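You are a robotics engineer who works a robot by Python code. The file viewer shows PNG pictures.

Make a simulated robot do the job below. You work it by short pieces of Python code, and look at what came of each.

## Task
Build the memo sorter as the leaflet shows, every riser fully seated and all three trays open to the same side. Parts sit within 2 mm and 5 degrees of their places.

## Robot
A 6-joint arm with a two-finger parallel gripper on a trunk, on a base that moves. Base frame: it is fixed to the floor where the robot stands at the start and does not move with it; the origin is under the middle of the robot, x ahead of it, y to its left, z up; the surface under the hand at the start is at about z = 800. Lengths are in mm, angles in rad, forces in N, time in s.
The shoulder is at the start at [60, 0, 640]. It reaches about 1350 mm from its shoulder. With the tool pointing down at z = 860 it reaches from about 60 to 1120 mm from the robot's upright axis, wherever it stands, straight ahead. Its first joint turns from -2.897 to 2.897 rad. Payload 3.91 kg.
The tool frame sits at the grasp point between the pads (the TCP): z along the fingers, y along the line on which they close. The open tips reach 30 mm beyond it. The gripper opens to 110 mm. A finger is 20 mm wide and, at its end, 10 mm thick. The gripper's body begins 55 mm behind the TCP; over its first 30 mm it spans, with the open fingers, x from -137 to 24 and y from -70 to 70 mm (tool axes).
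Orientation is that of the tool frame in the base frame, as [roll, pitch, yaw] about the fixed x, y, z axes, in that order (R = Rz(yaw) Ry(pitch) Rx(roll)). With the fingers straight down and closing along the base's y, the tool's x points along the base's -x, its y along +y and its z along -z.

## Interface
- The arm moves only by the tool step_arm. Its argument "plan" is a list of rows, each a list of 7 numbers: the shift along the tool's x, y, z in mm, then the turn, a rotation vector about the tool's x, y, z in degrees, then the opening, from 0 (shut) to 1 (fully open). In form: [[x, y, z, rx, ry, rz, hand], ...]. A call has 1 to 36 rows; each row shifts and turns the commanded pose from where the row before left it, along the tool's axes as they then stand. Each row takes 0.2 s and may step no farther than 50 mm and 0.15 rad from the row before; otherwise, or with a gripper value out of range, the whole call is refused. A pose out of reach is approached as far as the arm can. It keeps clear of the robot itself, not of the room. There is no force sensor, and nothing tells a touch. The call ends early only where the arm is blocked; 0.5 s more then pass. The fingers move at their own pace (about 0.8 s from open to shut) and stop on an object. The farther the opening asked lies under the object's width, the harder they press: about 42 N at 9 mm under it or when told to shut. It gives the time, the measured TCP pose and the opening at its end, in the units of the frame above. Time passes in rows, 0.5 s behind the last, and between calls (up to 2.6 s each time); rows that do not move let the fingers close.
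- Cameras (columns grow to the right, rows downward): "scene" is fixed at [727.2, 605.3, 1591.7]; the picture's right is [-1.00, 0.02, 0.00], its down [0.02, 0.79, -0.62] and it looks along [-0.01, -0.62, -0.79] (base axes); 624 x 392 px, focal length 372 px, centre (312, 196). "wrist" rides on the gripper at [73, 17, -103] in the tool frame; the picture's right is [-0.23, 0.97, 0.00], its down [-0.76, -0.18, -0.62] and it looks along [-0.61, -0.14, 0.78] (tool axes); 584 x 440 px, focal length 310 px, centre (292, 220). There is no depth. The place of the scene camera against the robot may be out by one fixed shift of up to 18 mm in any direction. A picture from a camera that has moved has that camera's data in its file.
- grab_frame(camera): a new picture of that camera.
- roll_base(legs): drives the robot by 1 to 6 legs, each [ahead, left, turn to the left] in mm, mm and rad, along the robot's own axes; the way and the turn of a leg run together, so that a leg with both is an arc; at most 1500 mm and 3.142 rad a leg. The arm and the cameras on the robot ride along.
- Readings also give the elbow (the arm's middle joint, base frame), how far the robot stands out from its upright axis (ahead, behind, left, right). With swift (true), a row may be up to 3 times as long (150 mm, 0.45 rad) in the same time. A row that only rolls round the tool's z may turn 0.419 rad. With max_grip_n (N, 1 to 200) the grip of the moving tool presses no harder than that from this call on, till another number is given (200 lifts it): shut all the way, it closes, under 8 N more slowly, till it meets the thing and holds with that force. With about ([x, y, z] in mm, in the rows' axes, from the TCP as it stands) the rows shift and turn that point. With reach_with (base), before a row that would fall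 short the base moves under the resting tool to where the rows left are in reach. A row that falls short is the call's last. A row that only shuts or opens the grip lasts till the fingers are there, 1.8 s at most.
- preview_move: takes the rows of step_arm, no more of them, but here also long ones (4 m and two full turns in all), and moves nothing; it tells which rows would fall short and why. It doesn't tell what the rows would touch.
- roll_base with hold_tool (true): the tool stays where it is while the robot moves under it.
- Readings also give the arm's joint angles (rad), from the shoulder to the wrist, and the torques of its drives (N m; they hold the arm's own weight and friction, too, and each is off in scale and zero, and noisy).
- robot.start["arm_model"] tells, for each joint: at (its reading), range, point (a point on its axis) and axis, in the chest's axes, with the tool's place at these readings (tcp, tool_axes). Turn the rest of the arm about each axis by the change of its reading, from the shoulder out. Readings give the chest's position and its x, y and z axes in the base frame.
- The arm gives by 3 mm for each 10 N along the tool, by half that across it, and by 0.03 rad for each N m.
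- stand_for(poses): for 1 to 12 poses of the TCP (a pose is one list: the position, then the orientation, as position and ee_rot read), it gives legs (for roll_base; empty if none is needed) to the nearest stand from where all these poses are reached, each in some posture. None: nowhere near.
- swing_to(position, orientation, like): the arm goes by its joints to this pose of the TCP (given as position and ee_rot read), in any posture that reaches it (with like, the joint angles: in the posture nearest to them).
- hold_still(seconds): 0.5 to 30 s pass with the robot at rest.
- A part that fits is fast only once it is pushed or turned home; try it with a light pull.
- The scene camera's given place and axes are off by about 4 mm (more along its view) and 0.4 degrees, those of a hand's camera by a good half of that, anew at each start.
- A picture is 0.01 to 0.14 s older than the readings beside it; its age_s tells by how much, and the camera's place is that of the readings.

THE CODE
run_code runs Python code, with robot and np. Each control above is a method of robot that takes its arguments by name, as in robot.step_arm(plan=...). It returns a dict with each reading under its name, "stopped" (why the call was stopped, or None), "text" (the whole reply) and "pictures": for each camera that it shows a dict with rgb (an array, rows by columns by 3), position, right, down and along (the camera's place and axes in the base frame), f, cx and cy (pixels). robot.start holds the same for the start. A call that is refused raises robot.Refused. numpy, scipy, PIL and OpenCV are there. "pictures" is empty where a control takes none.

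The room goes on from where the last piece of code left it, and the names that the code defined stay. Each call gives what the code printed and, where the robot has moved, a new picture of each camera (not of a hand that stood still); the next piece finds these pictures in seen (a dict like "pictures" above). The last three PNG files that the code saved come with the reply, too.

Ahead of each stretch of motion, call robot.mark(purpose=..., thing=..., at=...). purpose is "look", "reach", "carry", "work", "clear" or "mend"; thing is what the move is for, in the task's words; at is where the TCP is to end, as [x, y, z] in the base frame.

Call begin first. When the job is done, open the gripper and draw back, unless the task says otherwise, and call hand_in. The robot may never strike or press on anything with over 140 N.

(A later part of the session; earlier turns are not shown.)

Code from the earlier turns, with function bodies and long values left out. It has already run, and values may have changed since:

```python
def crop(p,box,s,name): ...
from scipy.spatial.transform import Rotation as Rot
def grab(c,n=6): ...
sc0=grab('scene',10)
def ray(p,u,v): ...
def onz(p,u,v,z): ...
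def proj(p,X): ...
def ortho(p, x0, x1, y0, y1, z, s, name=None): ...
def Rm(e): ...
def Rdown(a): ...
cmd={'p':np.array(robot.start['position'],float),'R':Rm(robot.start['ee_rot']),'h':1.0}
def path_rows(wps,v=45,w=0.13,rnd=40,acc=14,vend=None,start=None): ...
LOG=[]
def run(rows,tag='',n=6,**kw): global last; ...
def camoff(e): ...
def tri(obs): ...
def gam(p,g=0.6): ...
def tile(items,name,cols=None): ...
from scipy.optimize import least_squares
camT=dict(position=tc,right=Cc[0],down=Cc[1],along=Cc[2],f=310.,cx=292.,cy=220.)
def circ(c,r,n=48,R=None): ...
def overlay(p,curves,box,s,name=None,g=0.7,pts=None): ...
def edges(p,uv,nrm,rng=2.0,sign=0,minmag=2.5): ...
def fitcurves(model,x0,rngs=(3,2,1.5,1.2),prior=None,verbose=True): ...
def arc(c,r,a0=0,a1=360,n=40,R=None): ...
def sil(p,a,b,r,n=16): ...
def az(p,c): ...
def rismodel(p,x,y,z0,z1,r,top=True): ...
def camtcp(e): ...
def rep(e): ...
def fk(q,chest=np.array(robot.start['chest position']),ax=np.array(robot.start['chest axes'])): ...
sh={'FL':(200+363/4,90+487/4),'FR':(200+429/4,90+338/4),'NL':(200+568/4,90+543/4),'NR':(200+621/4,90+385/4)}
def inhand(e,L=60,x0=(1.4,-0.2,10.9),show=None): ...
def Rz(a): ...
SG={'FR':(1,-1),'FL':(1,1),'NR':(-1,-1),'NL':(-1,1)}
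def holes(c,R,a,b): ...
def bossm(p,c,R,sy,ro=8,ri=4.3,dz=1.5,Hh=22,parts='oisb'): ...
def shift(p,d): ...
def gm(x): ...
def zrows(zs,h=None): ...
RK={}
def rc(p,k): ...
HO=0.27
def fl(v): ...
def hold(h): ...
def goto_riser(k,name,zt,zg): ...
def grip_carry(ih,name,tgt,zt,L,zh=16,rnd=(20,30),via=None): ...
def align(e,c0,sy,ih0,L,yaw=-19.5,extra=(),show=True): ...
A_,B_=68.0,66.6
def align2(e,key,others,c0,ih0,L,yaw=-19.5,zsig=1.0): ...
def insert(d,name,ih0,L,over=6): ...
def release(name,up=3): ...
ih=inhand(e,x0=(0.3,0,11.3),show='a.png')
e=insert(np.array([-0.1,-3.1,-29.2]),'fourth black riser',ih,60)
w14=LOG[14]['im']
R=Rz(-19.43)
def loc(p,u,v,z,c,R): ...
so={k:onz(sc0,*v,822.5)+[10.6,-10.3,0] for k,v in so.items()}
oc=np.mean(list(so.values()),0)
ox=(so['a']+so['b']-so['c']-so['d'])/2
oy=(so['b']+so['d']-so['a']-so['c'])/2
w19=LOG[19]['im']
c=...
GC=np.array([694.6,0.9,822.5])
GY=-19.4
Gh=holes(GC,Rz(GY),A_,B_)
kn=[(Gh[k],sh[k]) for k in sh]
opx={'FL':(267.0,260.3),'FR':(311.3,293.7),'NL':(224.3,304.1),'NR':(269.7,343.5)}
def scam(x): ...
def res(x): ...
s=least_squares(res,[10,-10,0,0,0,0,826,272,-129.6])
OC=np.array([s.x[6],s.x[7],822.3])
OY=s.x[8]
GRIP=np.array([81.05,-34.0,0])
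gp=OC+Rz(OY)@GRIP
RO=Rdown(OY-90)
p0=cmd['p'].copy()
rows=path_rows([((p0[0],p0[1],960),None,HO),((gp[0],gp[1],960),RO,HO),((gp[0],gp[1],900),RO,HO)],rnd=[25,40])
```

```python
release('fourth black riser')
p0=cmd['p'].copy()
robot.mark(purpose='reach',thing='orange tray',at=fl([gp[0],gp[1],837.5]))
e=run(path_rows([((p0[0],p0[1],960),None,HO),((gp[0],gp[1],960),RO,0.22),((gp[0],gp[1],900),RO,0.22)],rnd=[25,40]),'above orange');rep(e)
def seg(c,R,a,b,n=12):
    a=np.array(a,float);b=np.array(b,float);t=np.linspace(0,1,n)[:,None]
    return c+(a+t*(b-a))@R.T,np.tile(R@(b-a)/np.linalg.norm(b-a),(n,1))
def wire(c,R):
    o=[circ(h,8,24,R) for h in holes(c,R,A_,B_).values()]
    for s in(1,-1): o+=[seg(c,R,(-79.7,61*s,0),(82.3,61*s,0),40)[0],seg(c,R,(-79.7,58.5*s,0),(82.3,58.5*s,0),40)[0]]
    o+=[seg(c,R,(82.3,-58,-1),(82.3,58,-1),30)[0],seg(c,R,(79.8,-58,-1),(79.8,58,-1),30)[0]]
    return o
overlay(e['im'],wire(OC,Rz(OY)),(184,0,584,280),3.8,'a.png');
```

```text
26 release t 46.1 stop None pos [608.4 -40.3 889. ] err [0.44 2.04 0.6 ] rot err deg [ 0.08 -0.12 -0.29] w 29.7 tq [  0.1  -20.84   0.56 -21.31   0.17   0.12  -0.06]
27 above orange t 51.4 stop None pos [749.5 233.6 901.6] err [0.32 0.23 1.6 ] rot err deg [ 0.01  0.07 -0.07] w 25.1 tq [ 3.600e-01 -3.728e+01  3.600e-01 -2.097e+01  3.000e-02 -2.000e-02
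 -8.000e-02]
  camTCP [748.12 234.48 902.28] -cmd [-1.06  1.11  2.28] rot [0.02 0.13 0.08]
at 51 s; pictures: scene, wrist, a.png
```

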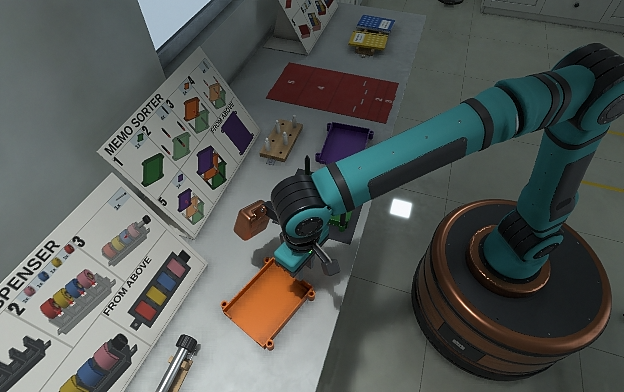

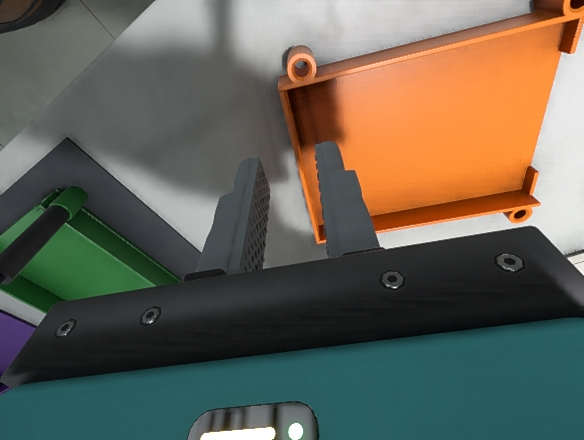

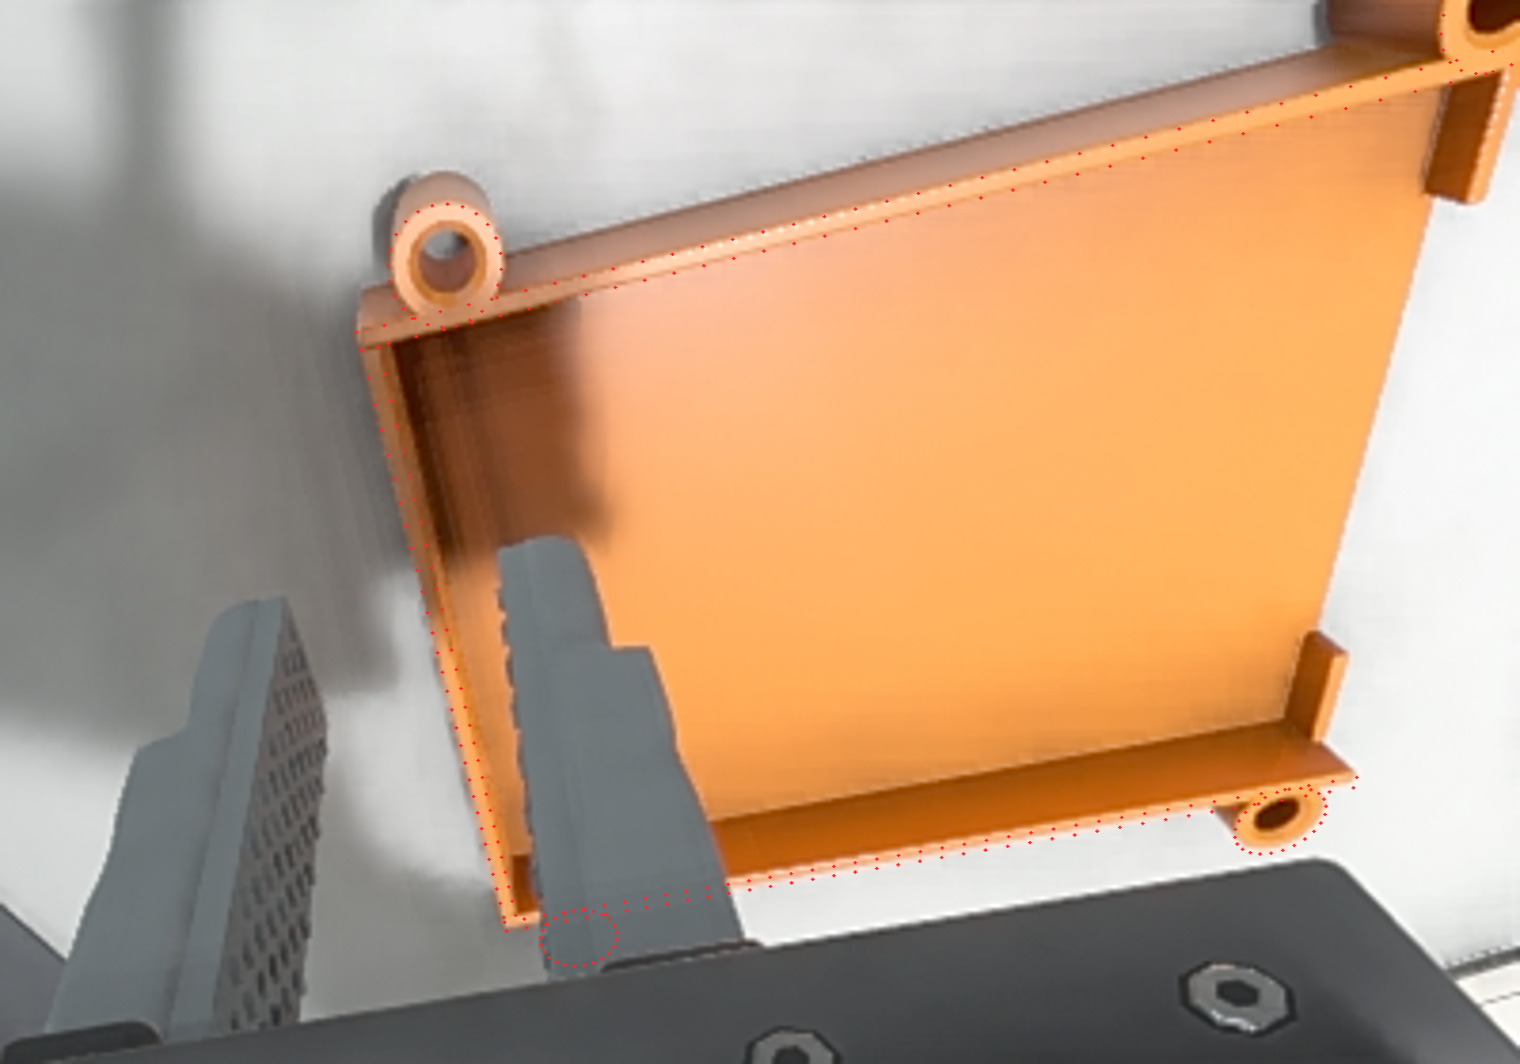

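```python
w27=LOG[27]['im']
D0=dict(B=66.6,Wo=61.,Wi=58.5,Xb=82.3,Xi=79.8,Xf=-79.7,zb=-1.,zf=-20.,H=23.6)
def traym(p,c,R,D,parts):
    m=[];Hs=holes(c,R,A_,D['B'])
    for k,v in parts.items():
        if k in Hs: m+=bossm(p,Hs[k],R,SG[k][1],ri=4.15,dz=1.1,Hh=D['H'],parts=v);continue
        a,b=v;n=max(6,int(abs(b-a)/4))
        P={'Ro':((a,-D['Wo'],0),(b,-D['Wo'],0)),'Ri':((a,-D['Wi'],0),(b,-D['Wi'],0)),'Rb':((a,-D['Wo'],-D['H']),(b,-D['Wo'],-D['H'])),
           'Lo':((a,D['Wo'],0),(b,D['Wo'],0)),'Li':((a,D['Wi'],0),(b,D['Wi'],0)),'Lf':((a,D['Wi'],D['zf']),(b,D['Wi'],D['zf'])),
           'Bo':((D['Xb'],a,D['zb']),(D['Xb'],b,D['zb'])),'Bi':((D['Xi'],a,D['zb']),(D['Xi'],b,D['zb'])),'Bf':((D['Xi'],a,D['zf']),(D['Xi'],b,D['zf'])),
           'Ff':((D['Xf'],a,D['zf']),(D['Xf'],b,D['zf']))}[k]
        m.append((p,*seg(c,R,P[0],P[1],n),0))
    return m
keys=['B','Wo','Xb','zf','H','Xf']
def mk(x):
    D=dict(D0);D.update(dict(zip(keys,x)));D['Wi']=D['Wo']-2.5;D['Xi']=D['Xb']-2.5;return D
pp={'FR':'osb','NL':'oI','NR':'o','Ro':(-55,55),'Rb':(-50,55),'Lo':(-55,35),'Li':(-55,35),'Lf':(-70,35),'Bo':(-55,55),'Ff':(-38,38)}
mod=lambda x:traym(w27,x[:3],Rz(x[3]),mk(x[4:]),pp)
x0=np.r_[OC,OY+0.2,[D0[k] for k in keys]]
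xo,T=fitcurves(mod,x0,rngs=(2,1.5,1.2,1.2),prior=lambda x:(x[4:]-x0[4:])*0.3)
np.set_printoptions(suppress=True,linewidth=160);print(xo.round(2))
overlay(w27,[m[1] for m in mod(xo)],(264,0,584,260),4.7,'a.png');
pt,Rt=camtcp(LOG[27]);gpt=xo[:3]+Rz(xo[3])@[xo[6]-1.25,-34,0];print('grip point in tool',Rt.T@(gpt-pt),'yaw',np.degrees(Rot.from_matrix(Rt.T@Rdown(xo[3]-90)).as_rotvec()))
```

```text
fit [ 827.4   274.45  821.04 -129.63   66.54   60.79   83.07  -19.22   23.96
  -79.25] n 284 mad 0.17
[ 827.4   274.45  821.04 -129.63   66.54   60.79   83.07  -19.22   23.96  -79.25]
grip point in tool [-1.73065028 -0.37021846 81.24033609] yaw [-0.07032045 -0.11091466  0.04023103]
at 51 s; pictures: a.png
```

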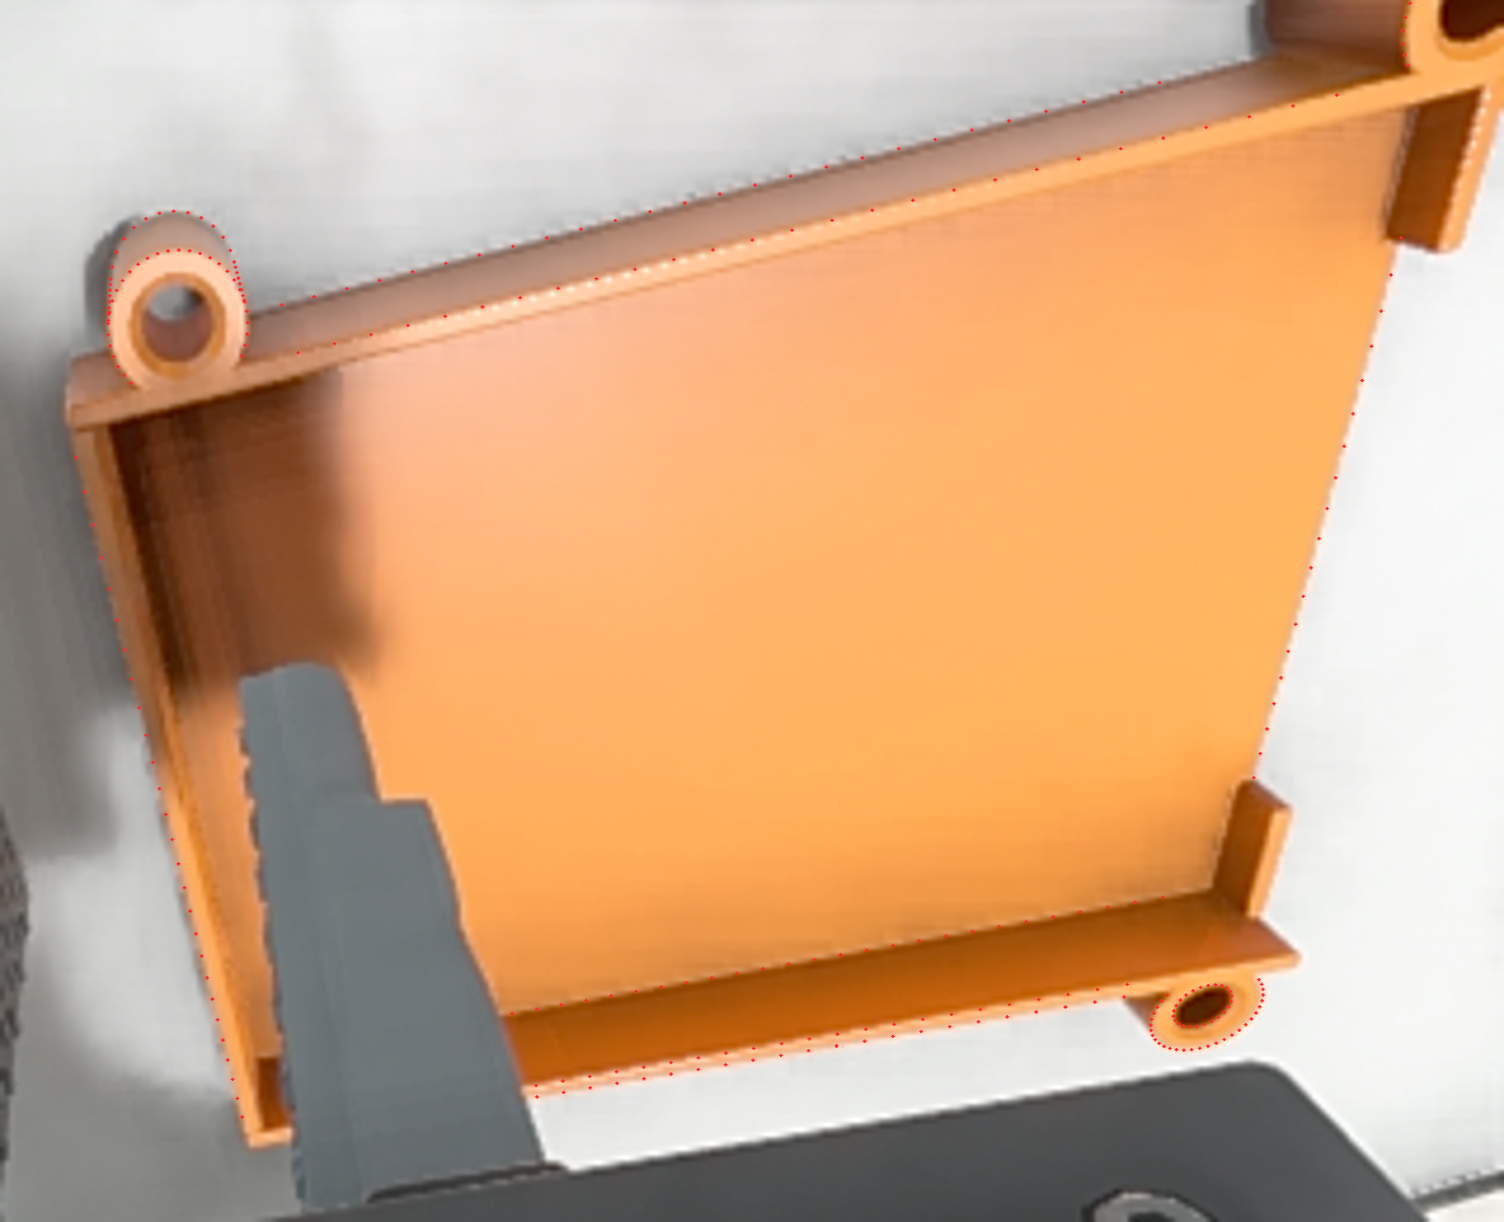

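```python
DD=mk(xo[4:])
p0=cmd['p'].copy()
robot.mark(purpose='reach',thing='orange tray',at=fl(p0+[0,0,-64]))
e=run(path_rows([(p0+[0,0,-64],None,0.16)],v=22,acc=8)+hold(0),'grip orange');rep(e)
def intool(e,c0,R0,parts,D=None,rngs=(4,3,2,1.5,1.2),name='a.png'):
    p=dict(camT,rgb=e['im']['rgb']);p['_f']=p['rgb'].astype(float)
    def pose(x): return c0+x[:3],Rot.from_rotvec(np.radians(x[3:6])).as_matrix()@R0
    mod=lambda x:traym(p,*pose(x),D or DD,parts)
    x,T=fitcurves(mod,np.zeros(6),rngs=rngs,prior=lambda x:x*0.1)
    if name: overlay(p,[m[1] for m in mod(x)],(224,0,584,280),4.2,name)
    return pose(x)
c0=Rt.T@(xo[:3]-pt)-[0,0,64];R0=Rt.T@Rz(xo[3])
ph={'FR':'osb','Ro':(-30,55),'Rb':(-40,55),'Bo':(-55,-42),'Lf':(-70,20)}
cH,RH=intool(e,c0,R0,ph);print(cH,RH.round(4))
```

```text
28 grip orange t 53.3 stop None pos [750.8 234.2 836.5] err [1.62 0.83 0.5 ] rot err deg [-0.25 -0.24 -0.07] w 1.9 tq [  0.25 -37.74   0.51 -20.93  -0.07  -0.11   0.  ]
  camTCP [748.75 234.94 837.86] -cmd [-0.43  1.57  1.86] rot [-0.19  0.04 -0.03]
fit [ 0.85  0.42 -0.11 -0.25  0.28 -0.07] n 113 mad 0.15
[-34.94198935  81.839821    16.96650456] [[-0.0006 -1.     -0.003 ]
 [-1.      0.0006 -0.0056]
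 [ 0.0056  0.003  -1.    ]]
at 53 s; pictures: scene, wrist, a.png
```

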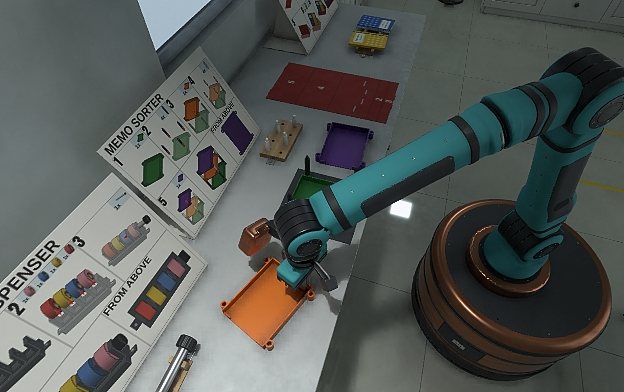

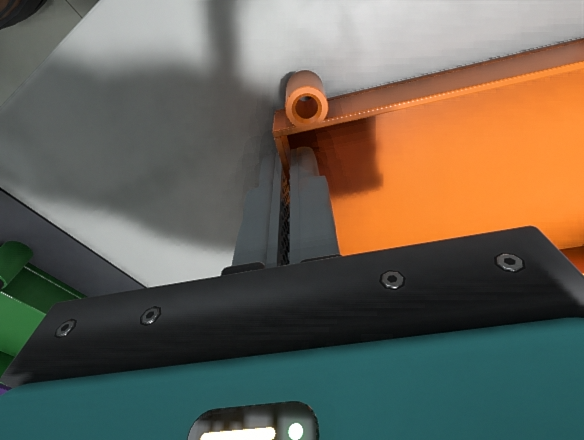

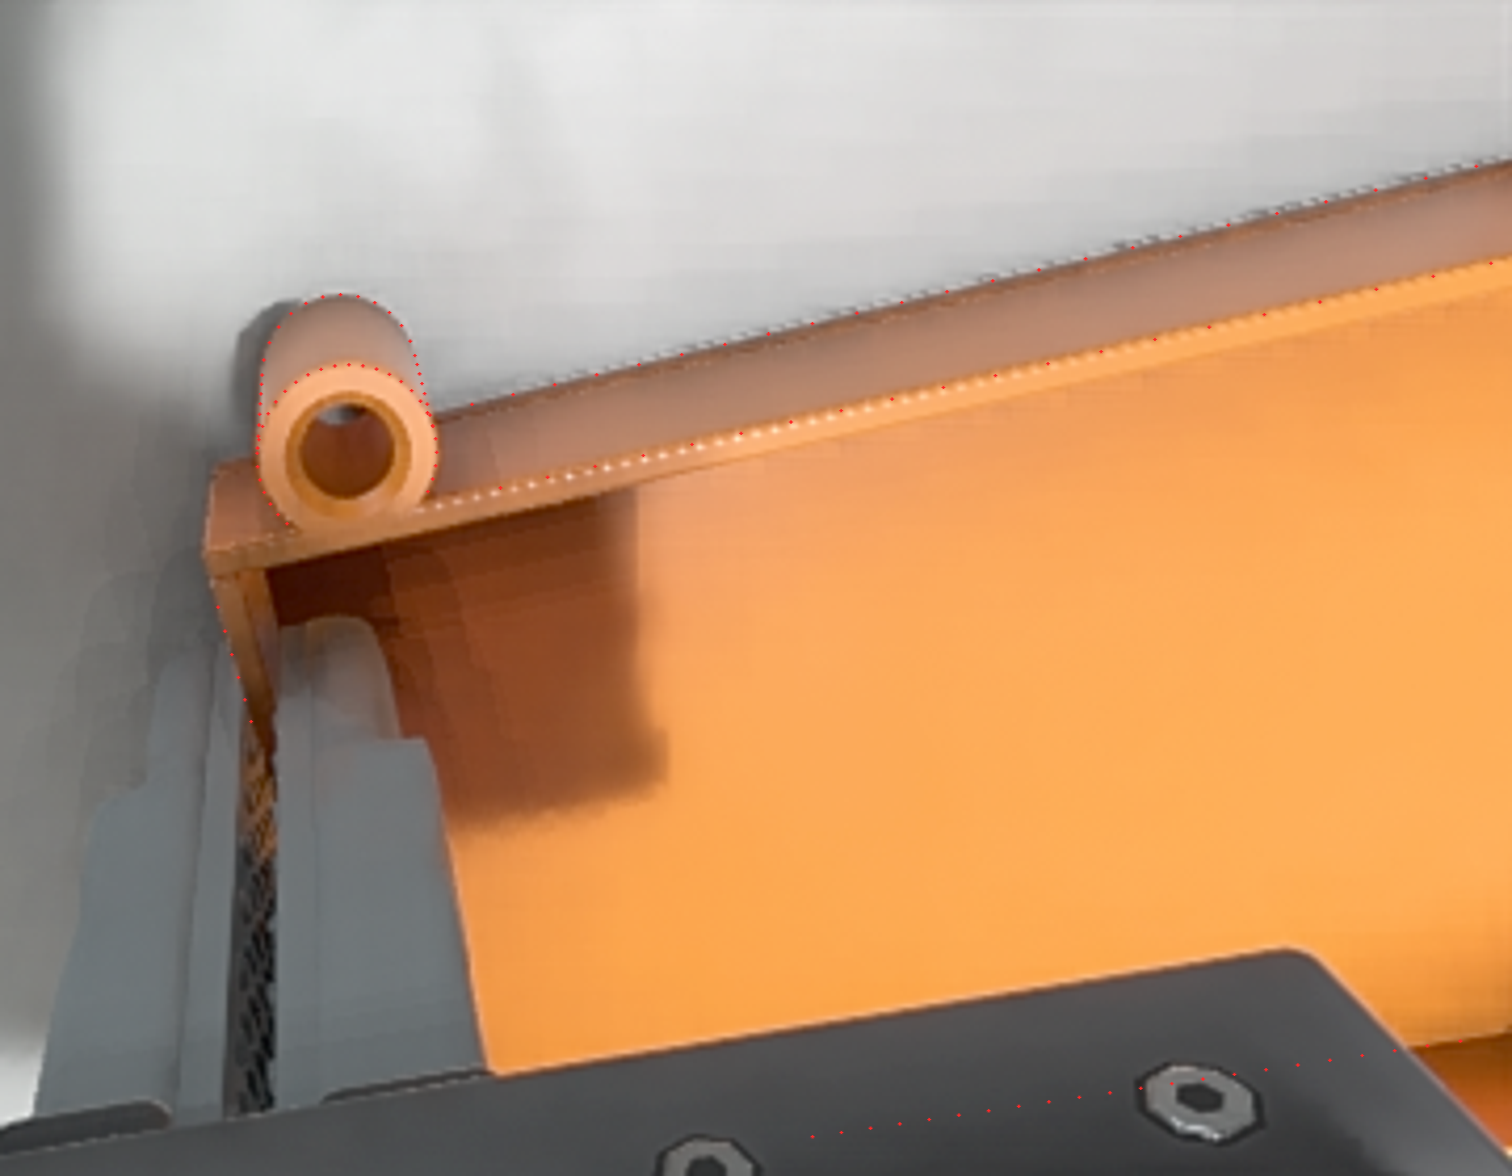

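```python
RF=Rdown(GY-90)
seat=GC+[0,0,84]-RF@cH-[0.5,0.8,1.8];print(seat)
p0=cmd['p'].copy()
rows=path_rows([((p0[0],p0[1],975),None,0),((seat[0],seat[1],975),RF,0),(seat+[0,0,24],RF,0)],v=36,w=0.115,acc=9,rnd=[55,22]);print(len(rows),robot.preview_move(plan=rows)['text'])
robot.mark(purpose='carry',thing='orange tray',at=fl(seat))
e=run(rows,'hover orange');rep(e)
ph={'FR':'osb','Ro':(-30,55),'Rb':(-40,55),'Bo':(-55,-42),'Lf':(-72,-52)}
cH2,RH2=intool(e,cH,RH,ph);print(cH2,RH2.round(4))
crop(gam(e['im']),(0,0,584,290),2.6,'b.png')
```

```text
[759.68680275 -60.04208364 921.66650456]
24 every row is in reach
29 hover orange t 59.6 stop None pos [760.9 -59.9 946.6] err [1.21 0.14 0.93] rot err deg [-0.03 -0.27 -0.04] w 1.9 tq [ -0.19 -34.92   0.39 -22.03   0.24   0.15   0.  ]
  camTCP [760.57 -61.16 947.56] -cmd [ 0.89 -1.12  1.9 ] rot [ 0.02 -0.19  0.17]
fit [ 0.14 -0.11  0.03  0.55 -0.28  0.23] n 98 mad 0.14
[-34.80428087  81.7323672   16.99555004] [[ 0.0034 -1.      0.0018]
 [-1.     -0.0034  0.004 ]
 [-0.004  -0.0018 -1.    ]]
at 60 s; pictures: scene, wrist, a.png, b.png
```

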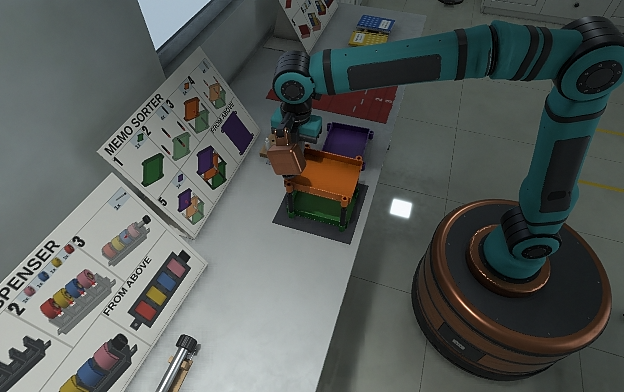

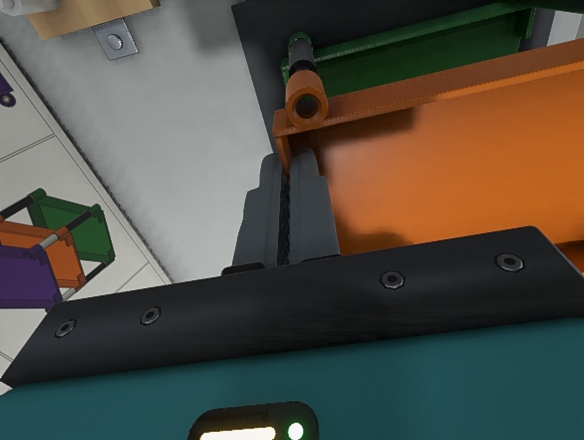

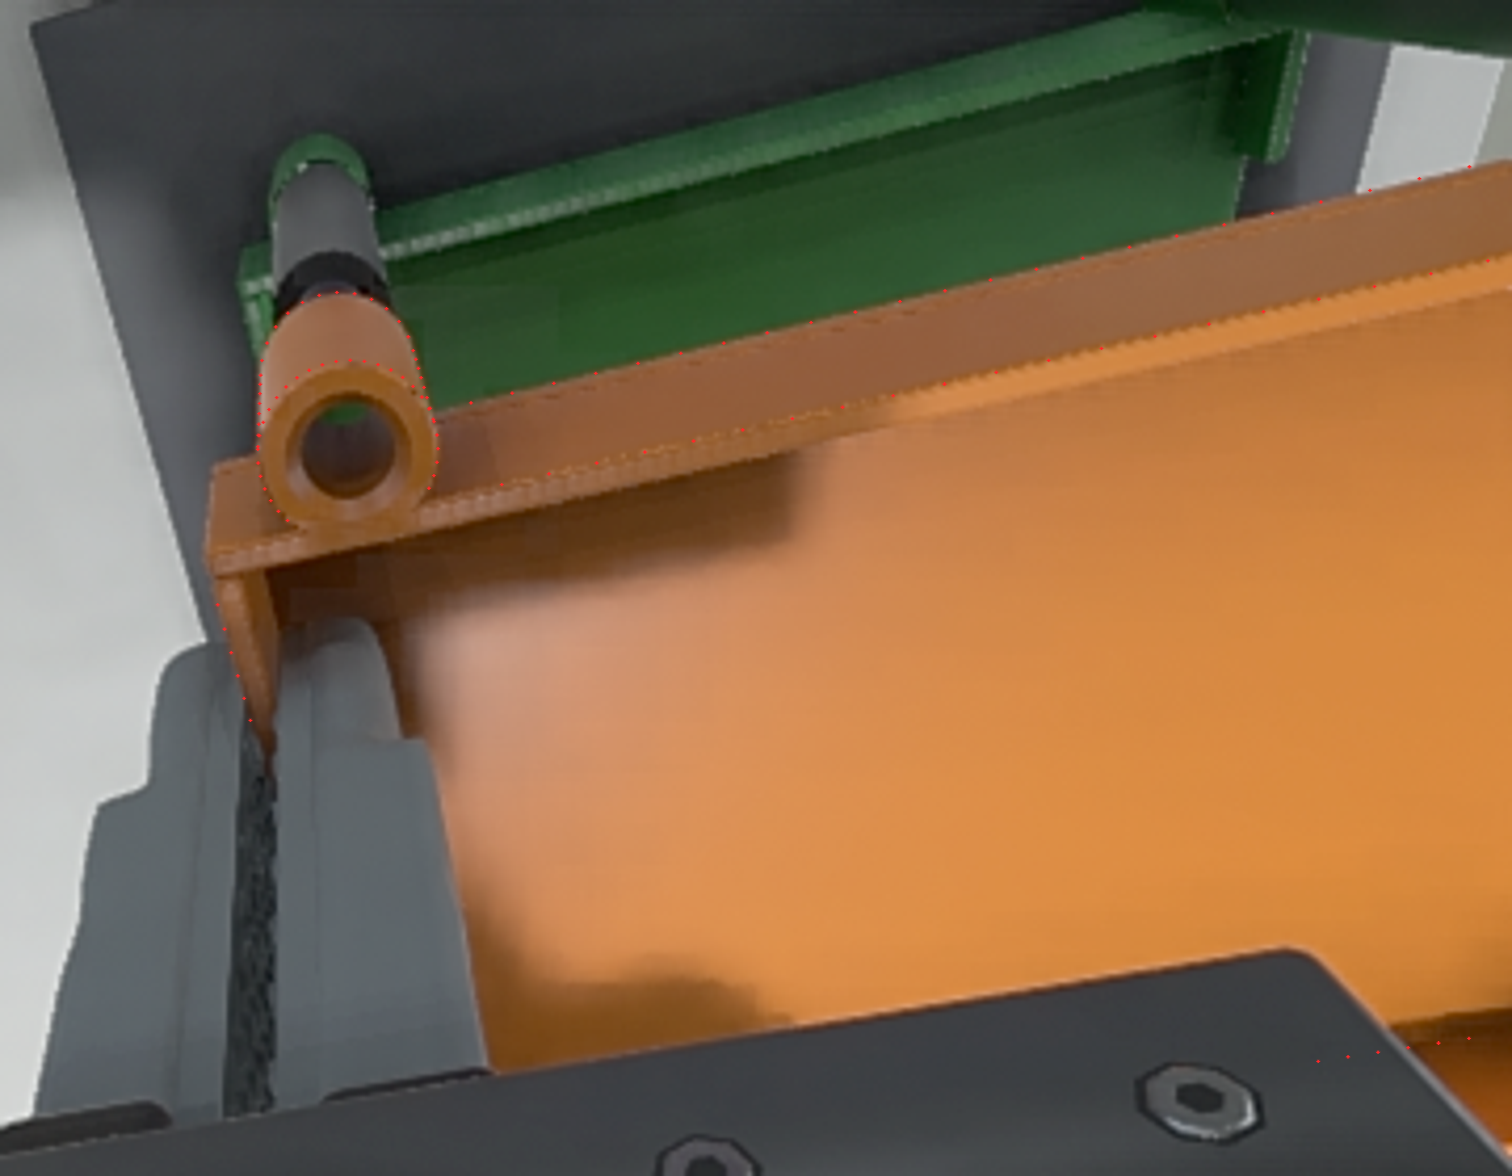

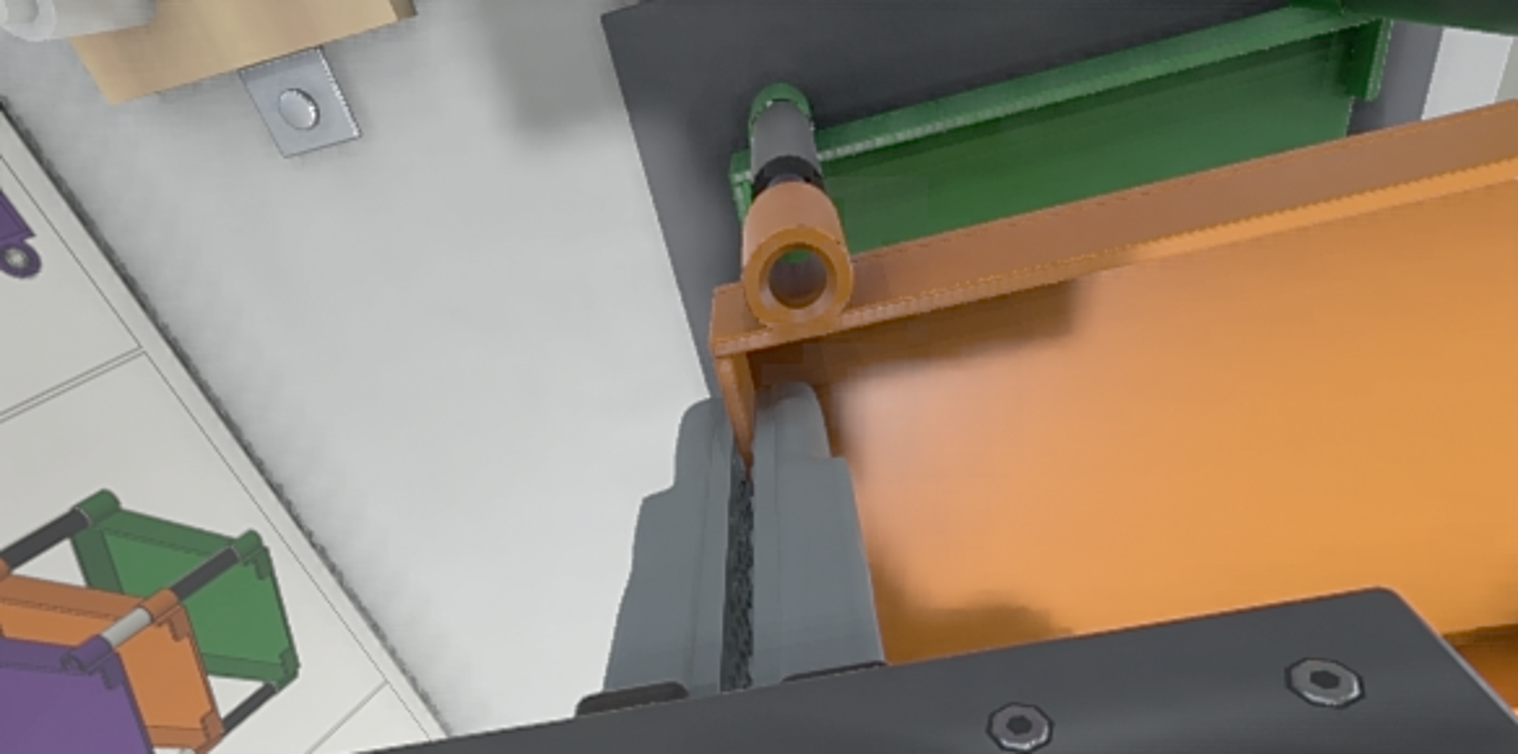

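```python
ph={'FR':'osb','Ro':(-30,55),'Rb':(-40,55),'Bo':(-55,-42)}
def intool2(e,c0,R0,parts,name=None):
    p=dict(camT,rgb=e['im']['rgb']);p['_f']=p['rgb'].astype(float)
    def pose(x):
        Q=Rot.from_rotvec(np.radians(x[3:6])).as_matrix();g=np.array([0,0,24.]);return g+Q@(c0-g)+x[:3],Q@R0
    mod=lambda x:traym(p,*pose(x),DD,parts)
    x,T=fitcurves(mod,np.zeros(6),rngs=(2,1.5,1.2),prior=lambda x:x*[1,1,1,1,2,1])
    if name: overlay(p,[m[1] for m in mod(x)],(224,0,584,280),4.2,name)
    return pose(x)
cH2,RH2=intool2(e,cH,RH,ph);print(cH2,RH2.round(4))
p=e['im']
def gmod(x):
    R=Rz(x[3]);c=x[:3];m=traym(p,c,R,DD,{'Rb':(-50,52),'Ri':(-72,55),'Ff':(-38,-30)})
    h=holes(c,R,A_,DD['B']);f=h['FR'];A=az(p,f)
    m+=[(p,*arc(f-[0,0,24],8,A-70,A+70,14),0),(p,*arc(f,7,A-70,A+70,14),0)]
    t=f+[x[4],x[5],60]
    m+=[(p,*arc(t,7,A-70,A+70,14),0)]+sil(p,f+(t-f)*0.05,f+(t-f)*0.95,7,10)
    return m
xg2,T=fitcurves(gmod,np.r_[GC,GY,0,0],rngs=(3,2,1.5,1.2),prior=lambda x:[(x[2]-822.5)*0.5])
overlay(p,[m[1] for m in gmod(xg2)],(264,0,584,130),4.8,'a.png')
pt,Rt=camtcp(e)
Ho=holes(pt+Rt@cH2-Rt@RH2@[0,0,24],Rt@RH2,A_,DD['B']);Hg=holes(xg2[:3]+[0,0,60],Rz(xg2[3]),A_,DD['B'])
for k in Ho: print(k,(Hg[k]-Ho[k]).round(2))
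crop(gam(e['sc']),(265,130,385,245),9,'b.png')
```

```text
fit [ 0.27 -0.05 -0.14  0.59  0.1   0.27] n 97 mad 0.2
[-35.06791391  81.69521789  17.72646201] [[ 0.0041 -1.     -0.0047]
 [-1.     -0.0041  0.0046]
 [-0.0047  0.0047 -1.    ]]
fit [694.83  -1.2  823.52 -19.25   0.85   2.7 ] n 105 mad 0.17
FR [ -0.04   0.22 -22.85]
FL [ -0.52   0.39 -22.43]
NR [ -0.22  -0.27 -21.81]
NL [ -0.7   -0.1  -21.38]
at 60 s; pictures: a.png, b.png
```

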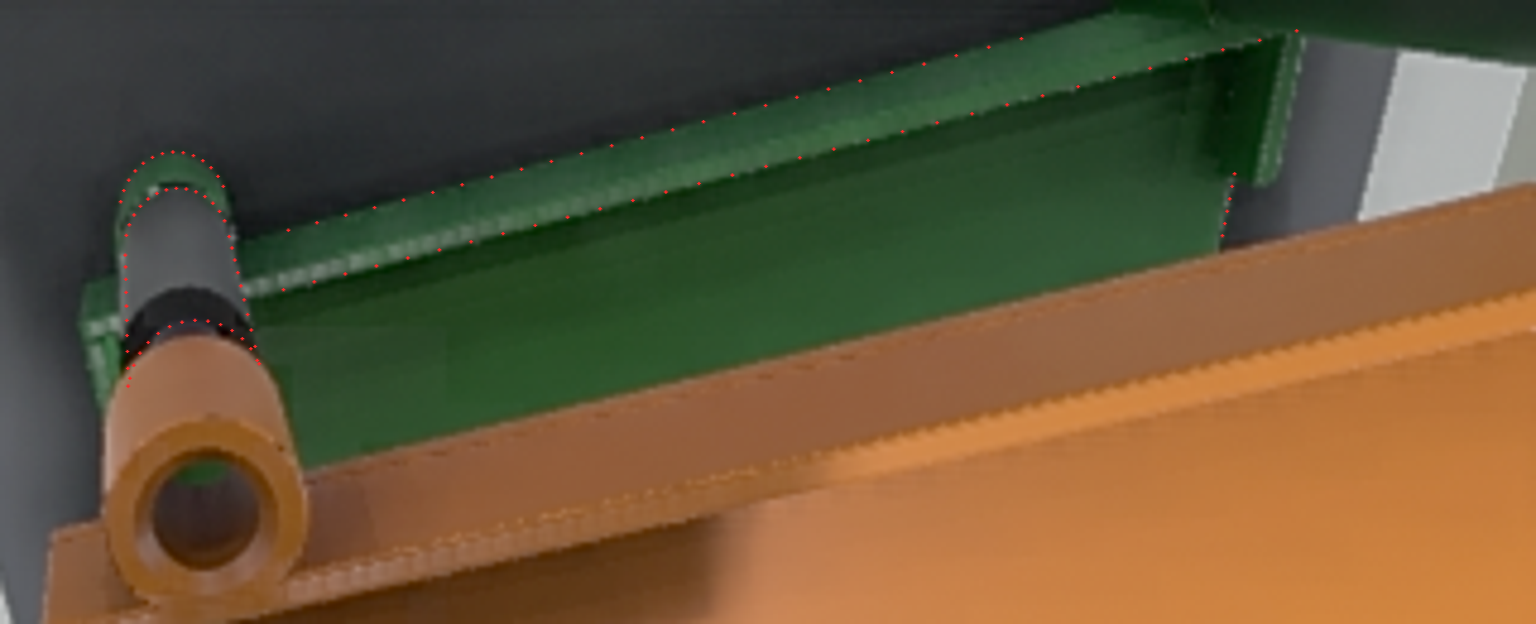

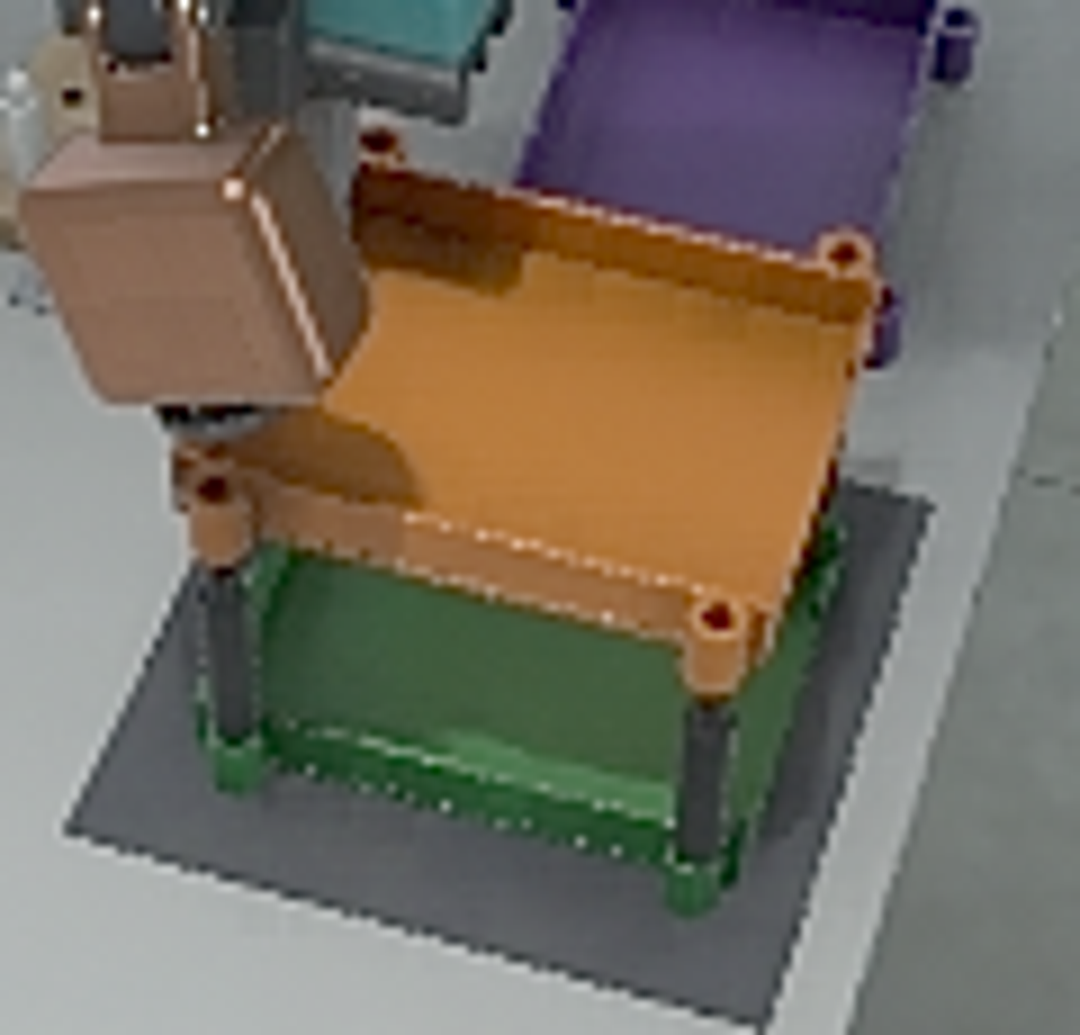

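```python
xg3,T=fitcurves(gmod,np.r_[xg2[:4],-0.1,-0.3],rngs=(1.5,1.5,1.2),prior=lambda x:[(x[2]-822.5)*0.5])
Hg=holes(xg3[:3]+[0,0,60],Rz(xg3[3]),A_,DD['B'])
dl=np.array([Hg[k]-Ho[k] for k in Ho]);print(dl.round(2));d=dl.mean(0)
p0=cmd['p'].copy();zh=p0[2]
robot.mark(purpose='carry',thing='orange tray',at=fl(p0+d))
e=run(path_rows([(p0+[d[0],d[1],-6],None,0),(p0+[d[0],d[1],-17.5],None,0)],v=4,acc=3,rnd=2),'half orange');rep(e)
cH3,RH3=intool2(e,cH2,RH2,ph);print(cH3,RH3.round(4))
crop(gam(e['im']),(264,0,584,140),4.8,'a.png')
crop(gam(e['sc']),(265,130,385,245),9,'b.png')
```

```text
fit [694.86  -1.23 823.62 -19.25  -0.03  -0.37] n 116 mad 0.17
[[ -0.01   0.19 -22.76]
 [ -0.49   0.36 -22.34]
 [ -0.18  -0.3  -21.72]
 [ -0.67  -0.13 -21.29]]
30 half orange t 60.9 stop None pos [760.1 -60.  929. ] err [0.75 0.02 0.83] rot err deg [-0.03 -0.27 -0.04] w 1.9 tq [  0.45 -35.59   0.48 -21.72   0.34   0.06  -0.08]
  camTCP [760.12 -59.69 931.5 ] -cmd [0.77 0.33 3.34] rot [ 0.03 -0.25  0.11]
fit [-0.13  0.03  0.09  0.15  0.29 -0.02] n 105 mad 0.22
[-35.19642063  81.7502315   18.20350231] [[ 0.0037 -0.9999 -0.0097]
 [-1.     -0.0037  0.0072]
 [-0.0072  0.0097 -0.9999]]
at 61 s; pictures: scene, wrist, a.png, b.png
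```

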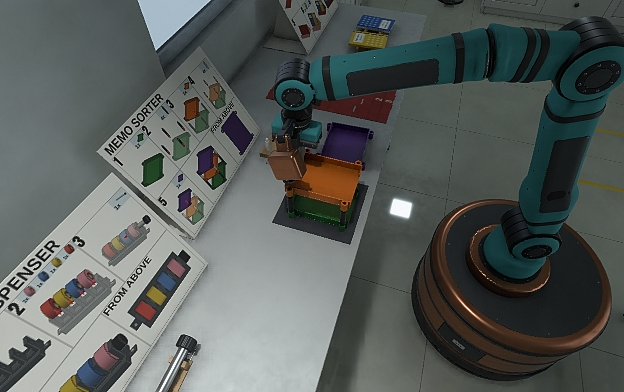

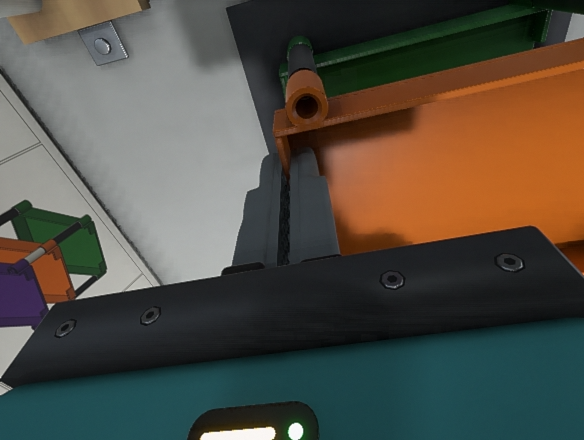

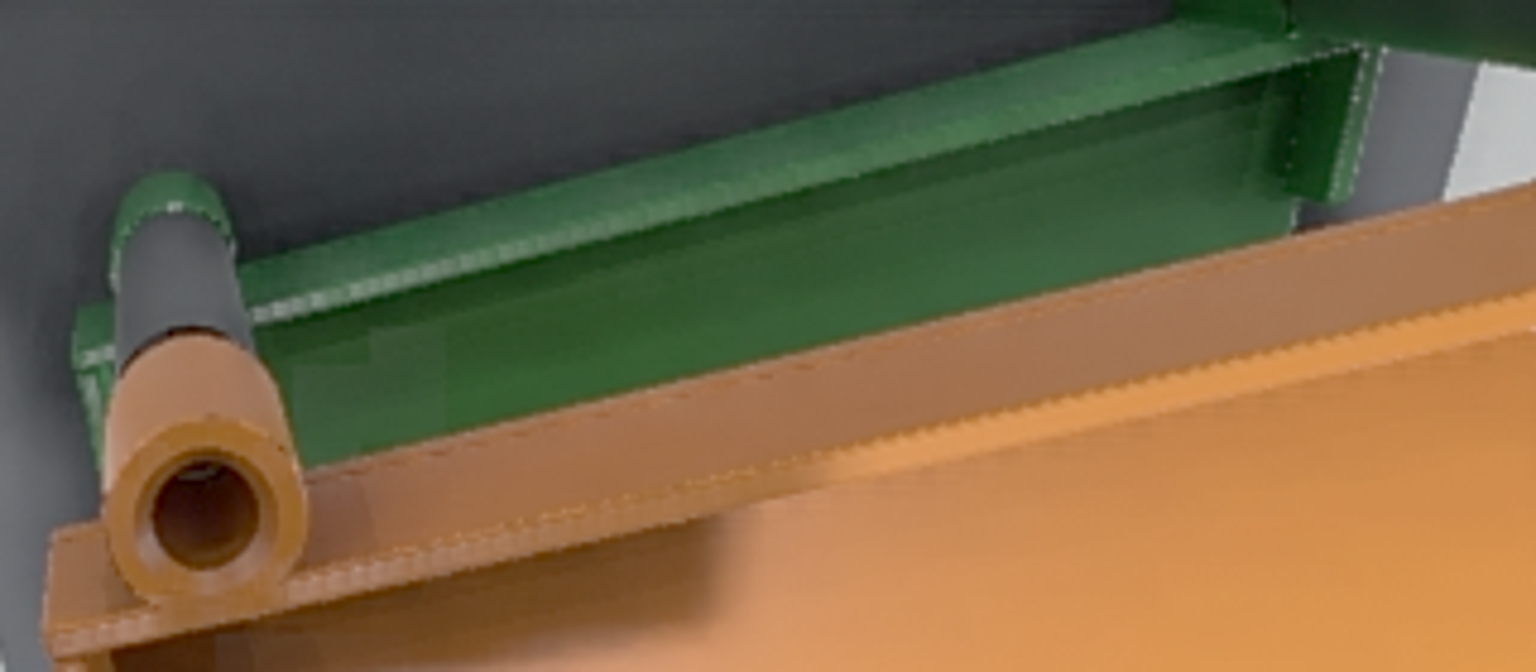

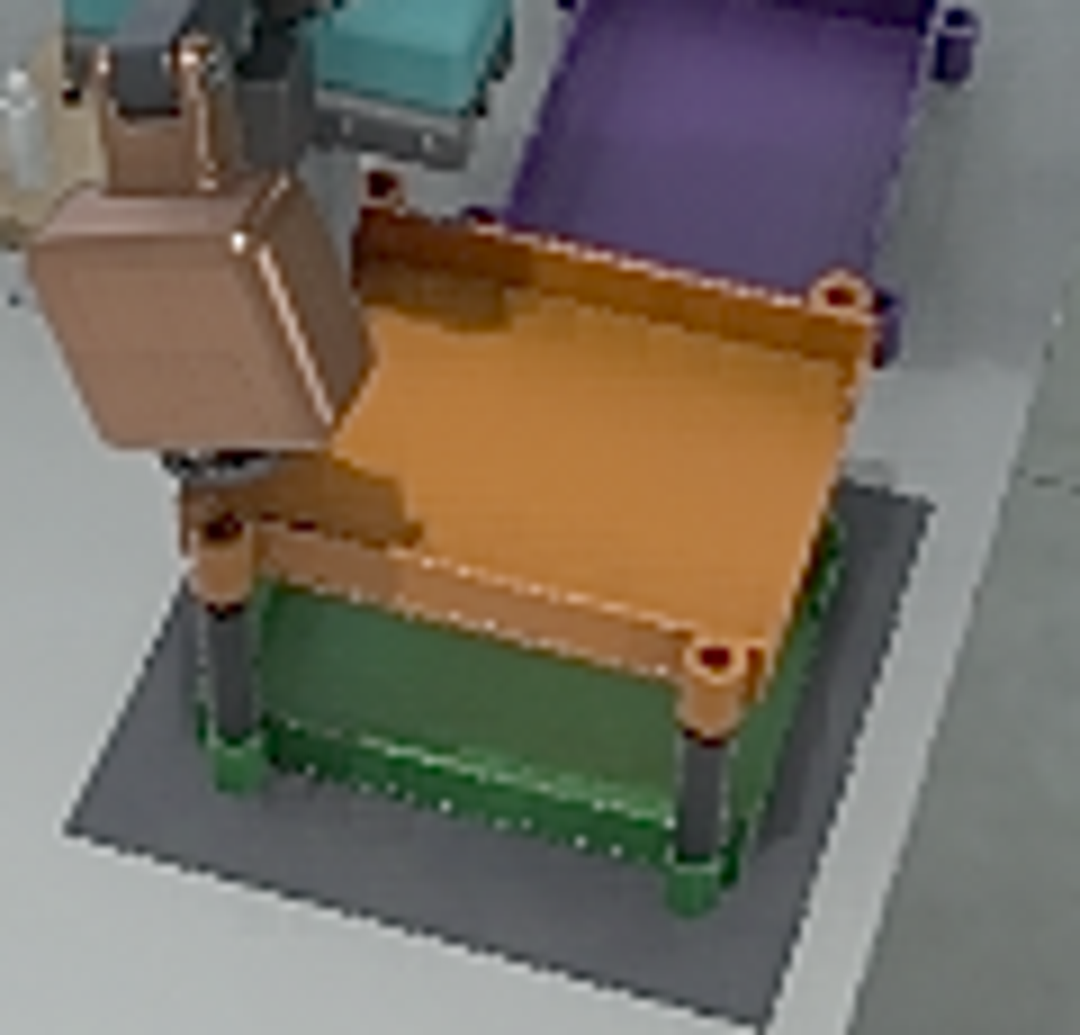

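```python
z=cmd['p'][2]
robot.mark(purpose='work',thing='orange tray',at=fl(cmd['p']+[0,0,-6]))
e=run(zrows([z-3,z-6,z-8.5,z-10.5]),'press orange');rep(e)
cH4,RH4=intool2(e,cH2,RH2,ph);print(cH4,RH4.round(4))
crop(gam(e['im']),(264,0,584,140),4.8,'a.png')
crop(gam(e['sc']),(265,130,385,245),9,'b.png')
```

```text
31 press orange t 61.9 stop None pos [759.1 -59.4 923.5] err [-0.25  0.62  5.83] rot err deg [ 0.22 -0.24  0.02] w 1.9 tq [ -0.48 -27.93   0.4  -15.64   0.43   0.23  -0.08]
  camTCP [759.42 -59.87 924.49] -cmd [0.07 0.14 6.82] rot [ 0.3  -0.23  0.18]
fit [-0.18  0.05  0.05  0.11  0.24 -0.03] n 105 mad 0.2
[-35.23370036  81.77373152  18.076456  ] [[ 0.0036 -1.     -0.0089]
 [-1.     -0.0037  0.0065]
 [-0.0065  0.0089 -0.9999]]
at 62 s; pictures: scene, wrist, a.png, b.png
```

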